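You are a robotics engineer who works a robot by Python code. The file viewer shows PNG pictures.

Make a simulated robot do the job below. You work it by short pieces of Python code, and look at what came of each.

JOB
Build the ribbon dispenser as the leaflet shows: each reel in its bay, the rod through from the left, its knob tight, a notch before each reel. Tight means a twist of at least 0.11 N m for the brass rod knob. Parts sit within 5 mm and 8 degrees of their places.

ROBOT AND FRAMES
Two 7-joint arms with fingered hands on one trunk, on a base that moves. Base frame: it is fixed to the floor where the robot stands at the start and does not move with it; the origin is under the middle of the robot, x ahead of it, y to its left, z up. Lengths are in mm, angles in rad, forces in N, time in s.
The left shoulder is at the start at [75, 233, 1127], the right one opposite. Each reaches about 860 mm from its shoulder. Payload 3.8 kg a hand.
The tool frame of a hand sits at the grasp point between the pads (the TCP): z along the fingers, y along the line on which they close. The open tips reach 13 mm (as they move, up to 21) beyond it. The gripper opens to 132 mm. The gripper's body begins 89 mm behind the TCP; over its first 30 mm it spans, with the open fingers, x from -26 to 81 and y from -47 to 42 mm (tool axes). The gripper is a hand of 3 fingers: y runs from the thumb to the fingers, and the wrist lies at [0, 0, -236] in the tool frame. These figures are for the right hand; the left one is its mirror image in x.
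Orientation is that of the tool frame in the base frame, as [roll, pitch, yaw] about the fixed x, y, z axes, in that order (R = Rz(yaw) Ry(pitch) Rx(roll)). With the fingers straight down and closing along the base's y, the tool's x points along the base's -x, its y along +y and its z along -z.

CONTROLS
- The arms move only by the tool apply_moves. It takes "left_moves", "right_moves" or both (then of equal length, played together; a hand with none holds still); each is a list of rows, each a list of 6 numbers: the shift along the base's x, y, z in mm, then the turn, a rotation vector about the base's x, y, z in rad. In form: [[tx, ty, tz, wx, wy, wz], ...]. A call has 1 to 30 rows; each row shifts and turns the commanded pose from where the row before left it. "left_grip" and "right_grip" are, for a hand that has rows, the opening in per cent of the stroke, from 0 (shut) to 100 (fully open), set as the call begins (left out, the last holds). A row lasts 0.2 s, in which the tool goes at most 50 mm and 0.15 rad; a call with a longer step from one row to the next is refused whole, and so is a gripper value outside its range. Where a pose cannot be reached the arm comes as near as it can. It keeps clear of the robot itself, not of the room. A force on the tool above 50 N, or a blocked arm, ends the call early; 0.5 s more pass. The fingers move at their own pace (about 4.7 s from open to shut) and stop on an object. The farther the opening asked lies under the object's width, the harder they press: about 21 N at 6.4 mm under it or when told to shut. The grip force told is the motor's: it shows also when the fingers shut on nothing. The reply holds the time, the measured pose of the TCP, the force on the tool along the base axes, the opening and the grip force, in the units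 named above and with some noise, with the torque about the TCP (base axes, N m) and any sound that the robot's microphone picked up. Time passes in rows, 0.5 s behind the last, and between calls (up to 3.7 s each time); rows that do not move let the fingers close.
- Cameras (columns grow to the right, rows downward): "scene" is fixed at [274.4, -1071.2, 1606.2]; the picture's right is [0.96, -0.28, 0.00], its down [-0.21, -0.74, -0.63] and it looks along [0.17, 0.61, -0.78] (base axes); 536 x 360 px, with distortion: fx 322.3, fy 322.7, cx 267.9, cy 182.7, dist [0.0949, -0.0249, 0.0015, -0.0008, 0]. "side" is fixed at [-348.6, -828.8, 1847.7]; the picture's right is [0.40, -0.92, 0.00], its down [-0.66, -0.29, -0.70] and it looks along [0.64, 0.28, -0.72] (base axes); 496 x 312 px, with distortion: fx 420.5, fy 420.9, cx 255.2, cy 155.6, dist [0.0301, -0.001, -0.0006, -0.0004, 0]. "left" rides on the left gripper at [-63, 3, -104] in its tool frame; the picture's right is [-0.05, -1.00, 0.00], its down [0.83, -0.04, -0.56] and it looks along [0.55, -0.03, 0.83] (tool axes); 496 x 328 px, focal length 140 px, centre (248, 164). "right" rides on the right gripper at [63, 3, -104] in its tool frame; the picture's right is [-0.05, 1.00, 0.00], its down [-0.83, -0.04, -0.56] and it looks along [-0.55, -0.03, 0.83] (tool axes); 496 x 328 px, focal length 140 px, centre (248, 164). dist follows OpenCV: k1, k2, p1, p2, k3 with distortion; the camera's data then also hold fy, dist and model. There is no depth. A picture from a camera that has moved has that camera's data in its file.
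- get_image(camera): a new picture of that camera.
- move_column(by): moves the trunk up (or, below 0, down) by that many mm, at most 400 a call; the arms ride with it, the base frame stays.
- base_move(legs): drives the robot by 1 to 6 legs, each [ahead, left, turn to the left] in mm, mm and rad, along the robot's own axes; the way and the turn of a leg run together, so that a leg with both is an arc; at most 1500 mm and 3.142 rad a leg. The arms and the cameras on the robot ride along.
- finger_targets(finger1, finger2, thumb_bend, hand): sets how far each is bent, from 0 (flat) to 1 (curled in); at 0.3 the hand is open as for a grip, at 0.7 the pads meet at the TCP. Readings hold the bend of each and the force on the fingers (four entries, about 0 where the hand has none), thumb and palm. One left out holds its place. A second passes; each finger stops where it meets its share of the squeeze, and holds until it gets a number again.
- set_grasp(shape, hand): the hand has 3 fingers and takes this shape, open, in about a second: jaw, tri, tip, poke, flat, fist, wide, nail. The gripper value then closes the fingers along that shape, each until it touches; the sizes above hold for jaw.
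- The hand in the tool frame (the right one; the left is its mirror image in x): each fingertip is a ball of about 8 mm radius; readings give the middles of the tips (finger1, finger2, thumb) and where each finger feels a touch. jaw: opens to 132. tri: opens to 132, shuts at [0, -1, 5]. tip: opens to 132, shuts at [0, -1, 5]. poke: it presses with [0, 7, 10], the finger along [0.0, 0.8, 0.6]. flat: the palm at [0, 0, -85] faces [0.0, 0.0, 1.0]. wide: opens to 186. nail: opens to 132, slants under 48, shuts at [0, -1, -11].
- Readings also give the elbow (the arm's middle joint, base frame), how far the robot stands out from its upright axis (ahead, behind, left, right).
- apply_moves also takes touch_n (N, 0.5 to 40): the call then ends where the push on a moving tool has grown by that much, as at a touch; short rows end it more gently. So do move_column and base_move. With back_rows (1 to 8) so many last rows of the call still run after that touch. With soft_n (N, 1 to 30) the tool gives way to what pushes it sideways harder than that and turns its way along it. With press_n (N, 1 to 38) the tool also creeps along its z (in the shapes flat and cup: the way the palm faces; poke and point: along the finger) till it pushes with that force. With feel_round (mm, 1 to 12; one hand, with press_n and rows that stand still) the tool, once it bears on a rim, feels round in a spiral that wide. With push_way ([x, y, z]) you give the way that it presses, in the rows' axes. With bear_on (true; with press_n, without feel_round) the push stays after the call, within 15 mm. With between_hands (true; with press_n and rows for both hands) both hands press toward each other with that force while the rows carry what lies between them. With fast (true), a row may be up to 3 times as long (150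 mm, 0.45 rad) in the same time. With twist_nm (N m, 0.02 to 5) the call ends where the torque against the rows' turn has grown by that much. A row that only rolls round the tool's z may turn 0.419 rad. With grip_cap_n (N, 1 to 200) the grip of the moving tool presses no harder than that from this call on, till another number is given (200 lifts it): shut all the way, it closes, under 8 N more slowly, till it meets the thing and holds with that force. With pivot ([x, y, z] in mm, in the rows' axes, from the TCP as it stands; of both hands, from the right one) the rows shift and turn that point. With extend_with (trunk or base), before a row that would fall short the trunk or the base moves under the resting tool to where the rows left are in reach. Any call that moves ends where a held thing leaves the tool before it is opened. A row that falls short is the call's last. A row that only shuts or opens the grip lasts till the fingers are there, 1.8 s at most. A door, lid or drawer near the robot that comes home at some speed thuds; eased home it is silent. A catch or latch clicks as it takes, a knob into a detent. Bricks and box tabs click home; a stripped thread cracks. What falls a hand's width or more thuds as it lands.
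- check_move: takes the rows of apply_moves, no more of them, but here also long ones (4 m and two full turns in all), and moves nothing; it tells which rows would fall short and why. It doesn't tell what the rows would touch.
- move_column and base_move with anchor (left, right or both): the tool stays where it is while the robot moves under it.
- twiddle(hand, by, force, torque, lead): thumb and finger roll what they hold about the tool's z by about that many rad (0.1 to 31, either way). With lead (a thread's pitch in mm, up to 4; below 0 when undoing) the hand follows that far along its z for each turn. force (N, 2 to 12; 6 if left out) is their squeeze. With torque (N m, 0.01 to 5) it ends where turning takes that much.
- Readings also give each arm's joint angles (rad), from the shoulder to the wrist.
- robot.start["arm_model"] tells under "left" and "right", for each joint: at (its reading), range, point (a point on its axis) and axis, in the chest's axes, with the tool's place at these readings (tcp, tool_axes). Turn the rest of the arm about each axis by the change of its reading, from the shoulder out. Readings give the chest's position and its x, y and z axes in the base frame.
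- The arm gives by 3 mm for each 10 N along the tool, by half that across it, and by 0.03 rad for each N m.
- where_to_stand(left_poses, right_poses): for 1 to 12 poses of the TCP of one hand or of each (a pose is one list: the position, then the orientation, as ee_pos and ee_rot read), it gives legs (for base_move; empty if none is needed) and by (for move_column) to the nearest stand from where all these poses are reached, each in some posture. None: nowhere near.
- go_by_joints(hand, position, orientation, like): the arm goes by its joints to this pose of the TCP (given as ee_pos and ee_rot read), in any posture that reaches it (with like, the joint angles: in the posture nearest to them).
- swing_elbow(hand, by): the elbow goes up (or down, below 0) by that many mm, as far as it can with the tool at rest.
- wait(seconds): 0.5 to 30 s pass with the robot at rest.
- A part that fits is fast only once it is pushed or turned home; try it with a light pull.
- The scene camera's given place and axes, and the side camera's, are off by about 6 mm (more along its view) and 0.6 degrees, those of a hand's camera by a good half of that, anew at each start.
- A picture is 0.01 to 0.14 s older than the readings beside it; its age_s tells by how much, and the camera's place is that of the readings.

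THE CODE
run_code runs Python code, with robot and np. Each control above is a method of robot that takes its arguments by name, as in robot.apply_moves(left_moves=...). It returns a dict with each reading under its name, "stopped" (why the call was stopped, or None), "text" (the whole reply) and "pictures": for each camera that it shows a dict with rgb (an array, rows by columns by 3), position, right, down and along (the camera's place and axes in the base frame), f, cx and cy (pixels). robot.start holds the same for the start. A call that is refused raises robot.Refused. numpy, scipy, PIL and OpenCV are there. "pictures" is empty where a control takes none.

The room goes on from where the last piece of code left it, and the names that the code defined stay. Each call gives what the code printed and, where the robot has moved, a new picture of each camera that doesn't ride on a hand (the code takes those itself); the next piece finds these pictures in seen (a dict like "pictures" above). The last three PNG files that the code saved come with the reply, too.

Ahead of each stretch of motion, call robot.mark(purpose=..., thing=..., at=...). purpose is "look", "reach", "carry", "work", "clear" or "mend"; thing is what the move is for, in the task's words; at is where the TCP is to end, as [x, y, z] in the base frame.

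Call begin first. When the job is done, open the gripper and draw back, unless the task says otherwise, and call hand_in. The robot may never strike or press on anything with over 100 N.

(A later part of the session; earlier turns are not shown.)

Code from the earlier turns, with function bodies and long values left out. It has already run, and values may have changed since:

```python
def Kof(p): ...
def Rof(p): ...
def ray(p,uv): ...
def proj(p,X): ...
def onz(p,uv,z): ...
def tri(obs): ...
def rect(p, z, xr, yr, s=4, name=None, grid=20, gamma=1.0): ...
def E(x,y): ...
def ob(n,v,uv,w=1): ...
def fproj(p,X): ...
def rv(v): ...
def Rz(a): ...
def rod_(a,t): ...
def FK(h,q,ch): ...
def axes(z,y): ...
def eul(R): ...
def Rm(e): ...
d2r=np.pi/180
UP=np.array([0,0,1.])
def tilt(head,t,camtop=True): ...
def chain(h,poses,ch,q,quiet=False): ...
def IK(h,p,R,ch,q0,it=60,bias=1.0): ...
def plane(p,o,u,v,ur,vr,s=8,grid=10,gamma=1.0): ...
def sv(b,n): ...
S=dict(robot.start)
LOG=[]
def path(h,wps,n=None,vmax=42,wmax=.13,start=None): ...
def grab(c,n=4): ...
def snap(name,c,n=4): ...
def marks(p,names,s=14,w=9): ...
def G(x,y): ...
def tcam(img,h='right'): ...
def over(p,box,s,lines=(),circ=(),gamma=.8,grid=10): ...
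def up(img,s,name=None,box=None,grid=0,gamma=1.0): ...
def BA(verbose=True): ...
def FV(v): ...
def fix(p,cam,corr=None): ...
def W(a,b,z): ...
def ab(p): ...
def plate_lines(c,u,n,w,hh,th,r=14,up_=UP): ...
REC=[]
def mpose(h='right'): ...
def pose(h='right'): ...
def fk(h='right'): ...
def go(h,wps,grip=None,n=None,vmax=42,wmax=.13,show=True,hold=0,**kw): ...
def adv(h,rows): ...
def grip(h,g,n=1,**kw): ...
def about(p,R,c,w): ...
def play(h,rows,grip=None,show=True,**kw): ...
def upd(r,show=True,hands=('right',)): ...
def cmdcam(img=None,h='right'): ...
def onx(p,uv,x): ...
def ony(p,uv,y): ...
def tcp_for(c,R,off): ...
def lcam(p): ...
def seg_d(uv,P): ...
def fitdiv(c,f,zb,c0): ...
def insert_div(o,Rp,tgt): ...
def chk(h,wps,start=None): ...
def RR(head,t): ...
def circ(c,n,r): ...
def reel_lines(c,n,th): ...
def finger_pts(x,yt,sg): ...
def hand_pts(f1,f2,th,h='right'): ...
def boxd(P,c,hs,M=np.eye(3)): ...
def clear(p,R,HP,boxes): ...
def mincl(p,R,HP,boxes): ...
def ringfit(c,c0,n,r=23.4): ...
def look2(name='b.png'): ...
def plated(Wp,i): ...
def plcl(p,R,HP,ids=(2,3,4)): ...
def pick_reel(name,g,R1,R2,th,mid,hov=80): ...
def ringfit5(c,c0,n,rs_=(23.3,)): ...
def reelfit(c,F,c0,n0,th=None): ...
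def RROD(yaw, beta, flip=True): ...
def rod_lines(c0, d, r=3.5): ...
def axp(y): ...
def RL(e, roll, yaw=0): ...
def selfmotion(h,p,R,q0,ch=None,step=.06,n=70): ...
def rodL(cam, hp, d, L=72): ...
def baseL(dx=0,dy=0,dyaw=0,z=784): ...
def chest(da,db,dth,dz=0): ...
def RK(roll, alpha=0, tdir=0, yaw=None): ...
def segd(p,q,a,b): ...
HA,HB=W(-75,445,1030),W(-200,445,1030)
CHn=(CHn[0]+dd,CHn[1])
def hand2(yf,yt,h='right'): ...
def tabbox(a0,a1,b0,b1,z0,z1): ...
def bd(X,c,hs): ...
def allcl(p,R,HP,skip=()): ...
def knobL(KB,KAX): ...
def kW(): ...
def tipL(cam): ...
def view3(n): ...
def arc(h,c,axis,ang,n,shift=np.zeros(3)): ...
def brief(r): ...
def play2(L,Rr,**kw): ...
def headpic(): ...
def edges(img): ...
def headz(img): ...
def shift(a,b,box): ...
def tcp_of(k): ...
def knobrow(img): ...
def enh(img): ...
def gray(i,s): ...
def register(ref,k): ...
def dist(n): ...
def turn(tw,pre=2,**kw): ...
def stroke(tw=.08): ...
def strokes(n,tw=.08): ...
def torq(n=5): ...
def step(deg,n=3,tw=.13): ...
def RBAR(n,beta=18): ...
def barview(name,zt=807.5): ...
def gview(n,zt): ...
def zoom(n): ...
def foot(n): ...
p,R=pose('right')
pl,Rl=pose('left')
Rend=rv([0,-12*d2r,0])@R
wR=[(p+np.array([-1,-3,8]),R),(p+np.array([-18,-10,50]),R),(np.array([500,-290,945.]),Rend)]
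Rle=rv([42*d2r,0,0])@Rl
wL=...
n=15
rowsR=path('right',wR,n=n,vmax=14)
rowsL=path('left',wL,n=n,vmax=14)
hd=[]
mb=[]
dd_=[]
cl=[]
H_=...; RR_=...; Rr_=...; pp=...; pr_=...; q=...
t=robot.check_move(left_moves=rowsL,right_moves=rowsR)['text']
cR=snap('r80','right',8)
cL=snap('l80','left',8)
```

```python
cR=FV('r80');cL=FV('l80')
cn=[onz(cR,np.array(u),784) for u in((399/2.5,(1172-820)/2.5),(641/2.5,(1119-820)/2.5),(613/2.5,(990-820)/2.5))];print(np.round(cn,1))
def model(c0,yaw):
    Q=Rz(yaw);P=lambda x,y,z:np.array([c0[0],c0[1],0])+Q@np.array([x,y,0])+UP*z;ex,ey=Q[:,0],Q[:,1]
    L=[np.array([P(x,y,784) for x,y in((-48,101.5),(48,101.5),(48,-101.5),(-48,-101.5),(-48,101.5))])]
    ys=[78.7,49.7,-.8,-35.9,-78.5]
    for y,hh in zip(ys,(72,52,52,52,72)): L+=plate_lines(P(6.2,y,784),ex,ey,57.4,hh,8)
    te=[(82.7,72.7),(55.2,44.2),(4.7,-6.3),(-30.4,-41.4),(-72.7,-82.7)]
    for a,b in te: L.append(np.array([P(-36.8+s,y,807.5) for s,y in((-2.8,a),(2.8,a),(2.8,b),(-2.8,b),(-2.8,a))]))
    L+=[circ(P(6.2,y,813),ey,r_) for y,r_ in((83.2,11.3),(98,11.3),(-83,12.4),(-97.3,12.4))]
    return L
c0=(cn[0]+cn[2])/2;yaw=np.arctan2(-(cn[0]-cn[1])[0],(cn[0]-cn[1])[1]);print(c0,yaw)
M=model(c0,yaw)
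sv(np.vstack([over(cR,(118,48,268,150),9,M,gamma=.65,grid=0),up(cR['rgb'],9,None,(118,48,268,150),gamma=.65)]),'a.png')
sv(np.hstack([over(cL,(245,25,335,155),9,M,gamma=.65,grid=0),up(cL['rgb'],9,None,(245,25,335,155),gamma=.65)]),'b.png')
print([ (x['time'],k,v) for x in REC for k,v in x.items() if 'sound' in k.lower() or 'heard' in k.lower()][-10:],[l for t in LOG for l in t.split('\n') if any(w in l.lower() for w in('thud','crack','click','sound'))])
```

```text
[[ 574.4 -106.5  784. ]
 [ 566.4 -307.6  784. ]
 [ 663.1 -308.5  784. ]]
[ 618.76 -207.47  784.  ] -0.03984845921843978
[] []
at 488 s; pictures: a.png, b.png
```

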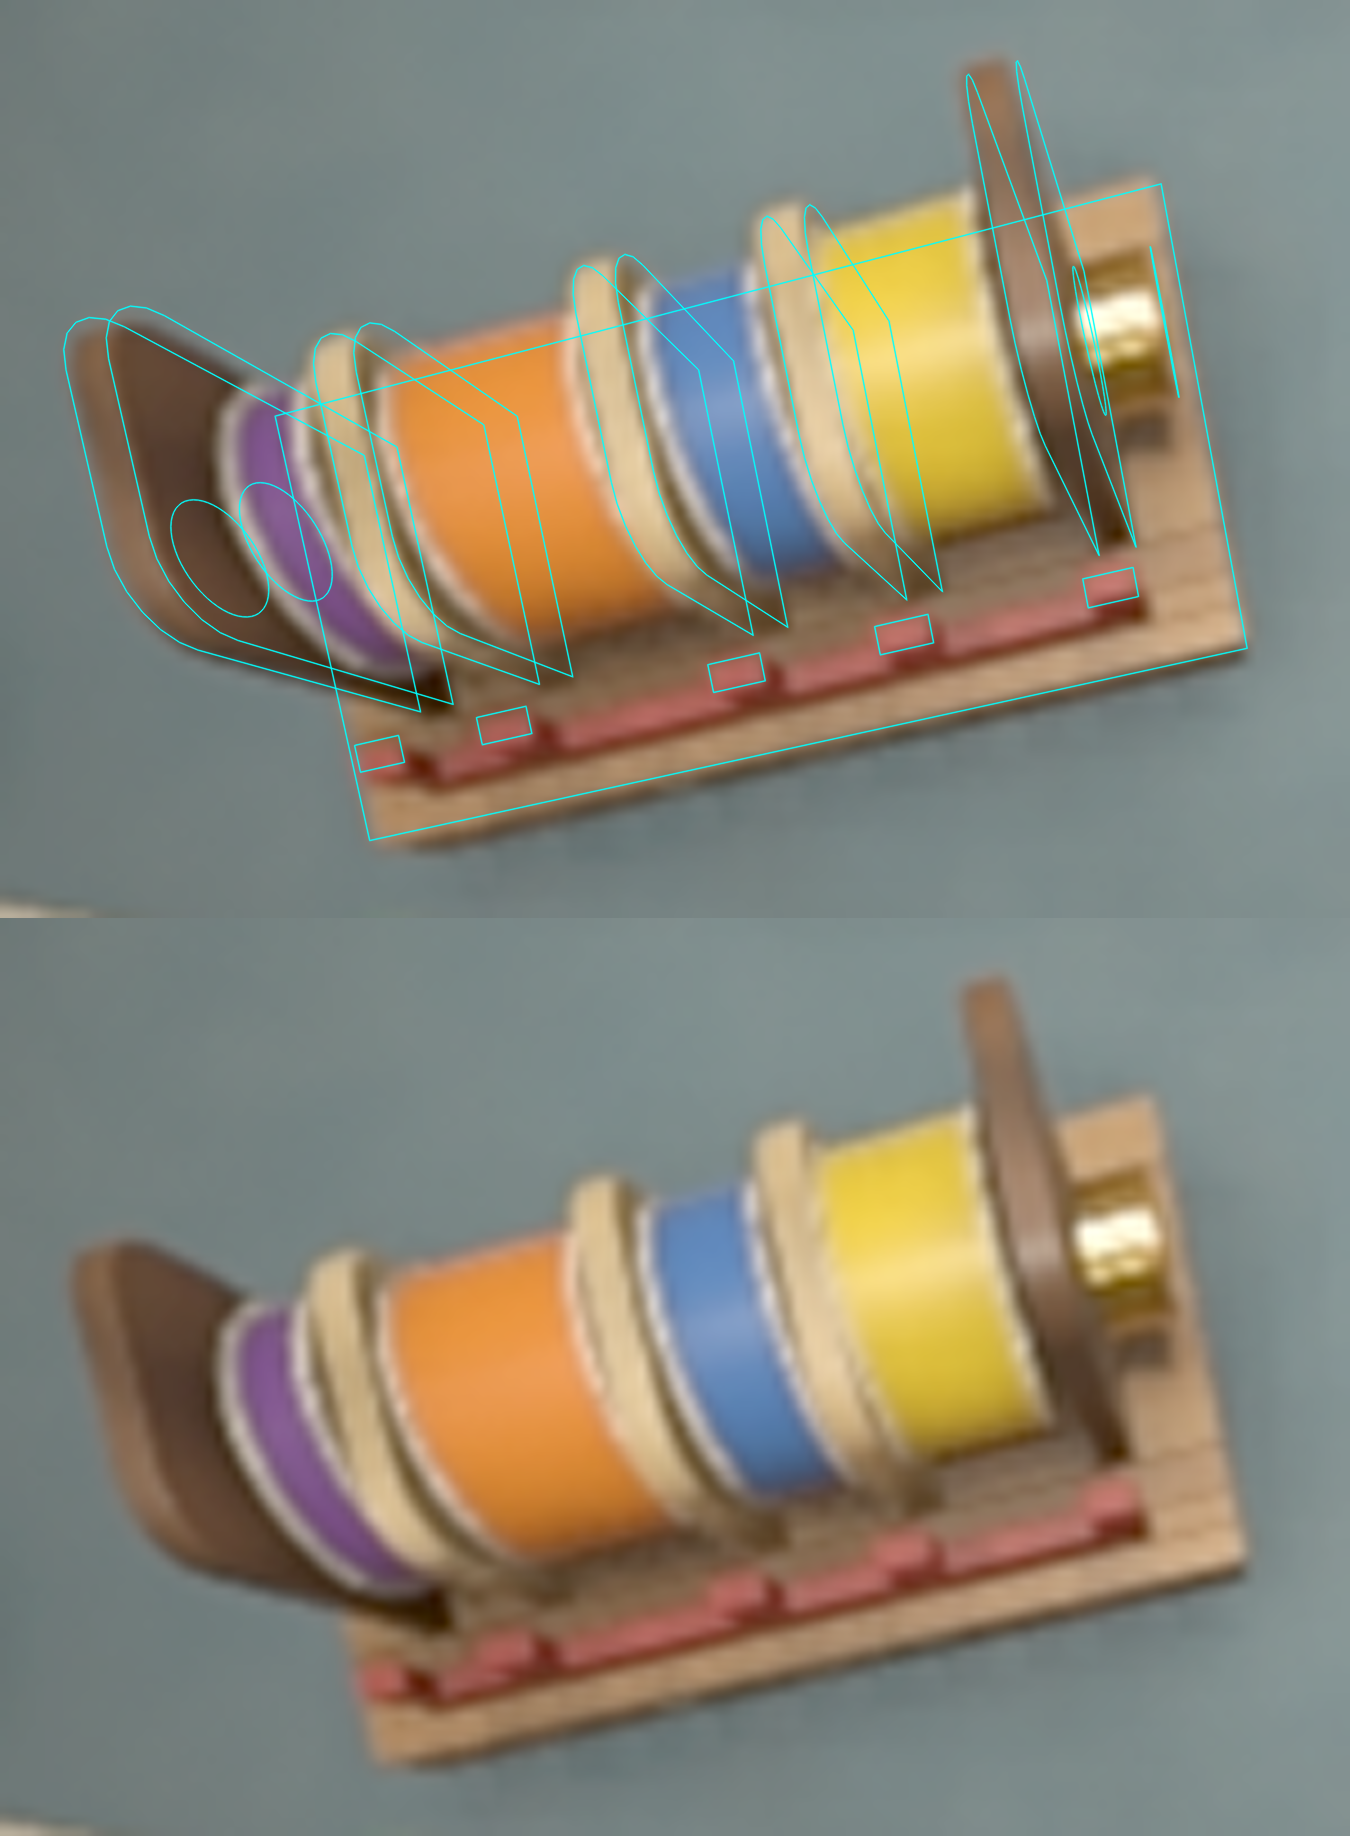

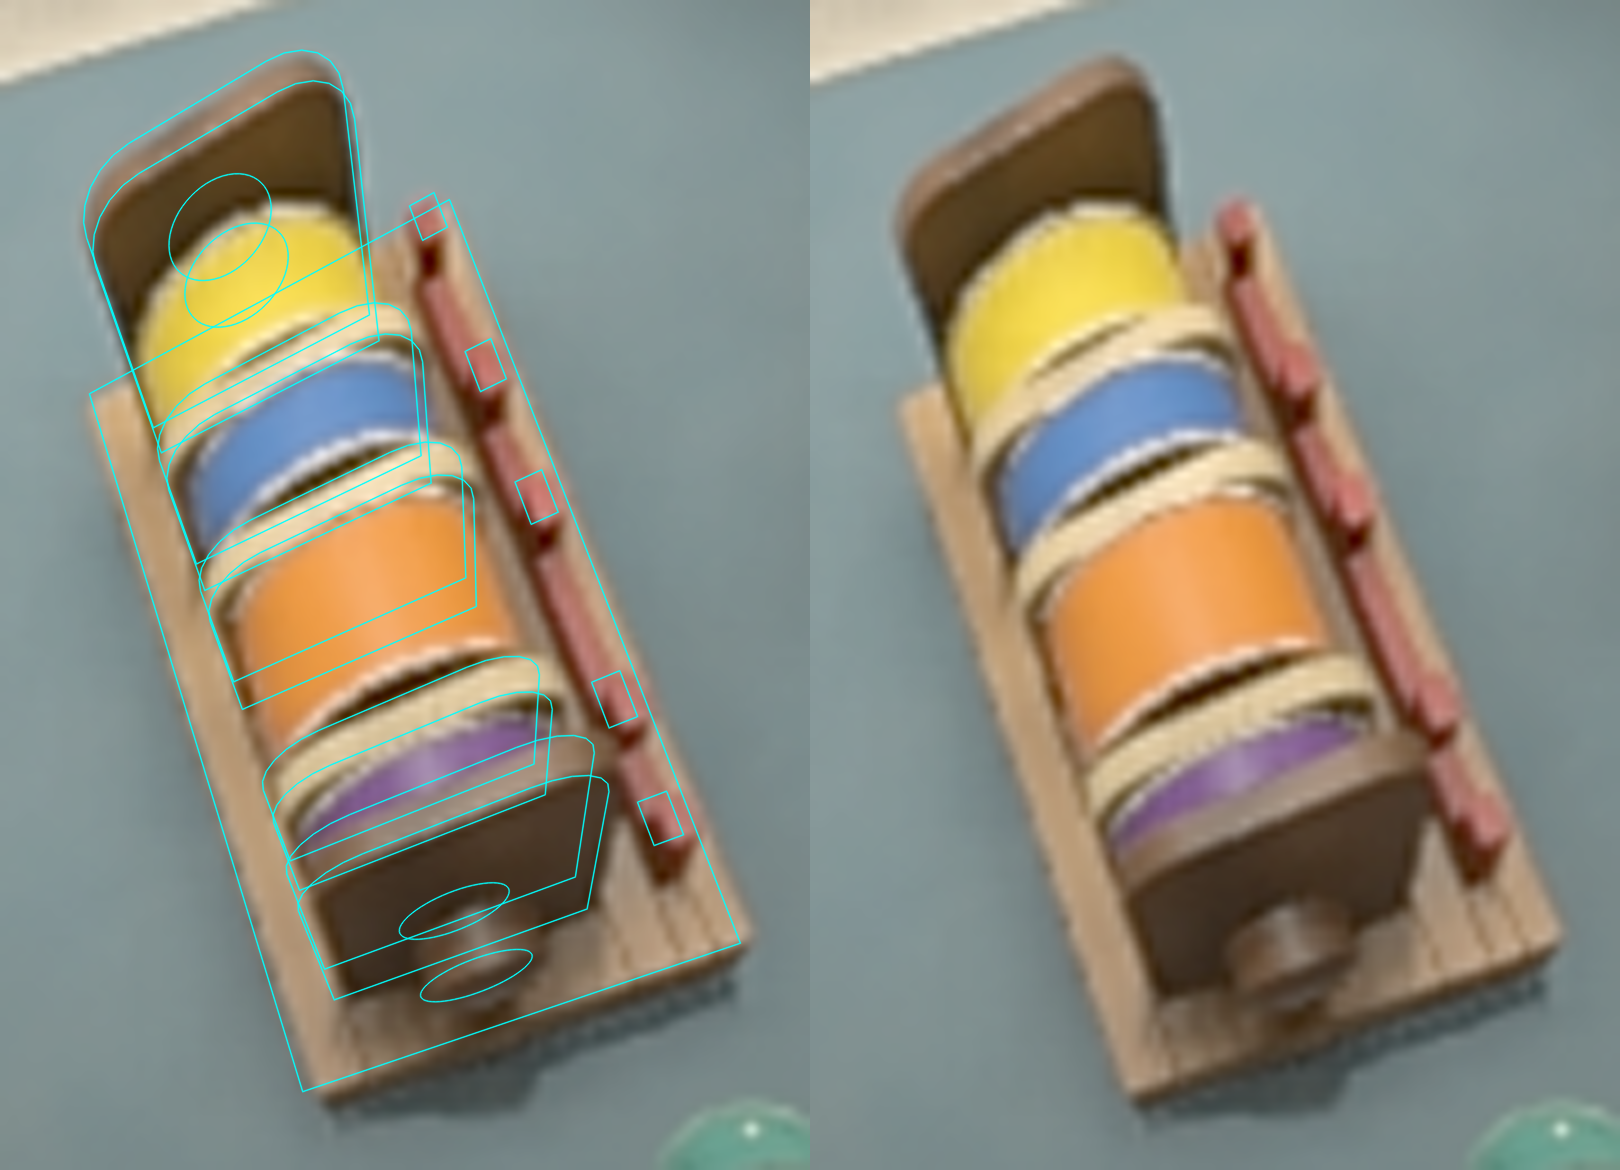

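Request:
hand_in()

```text
Handed in.
```

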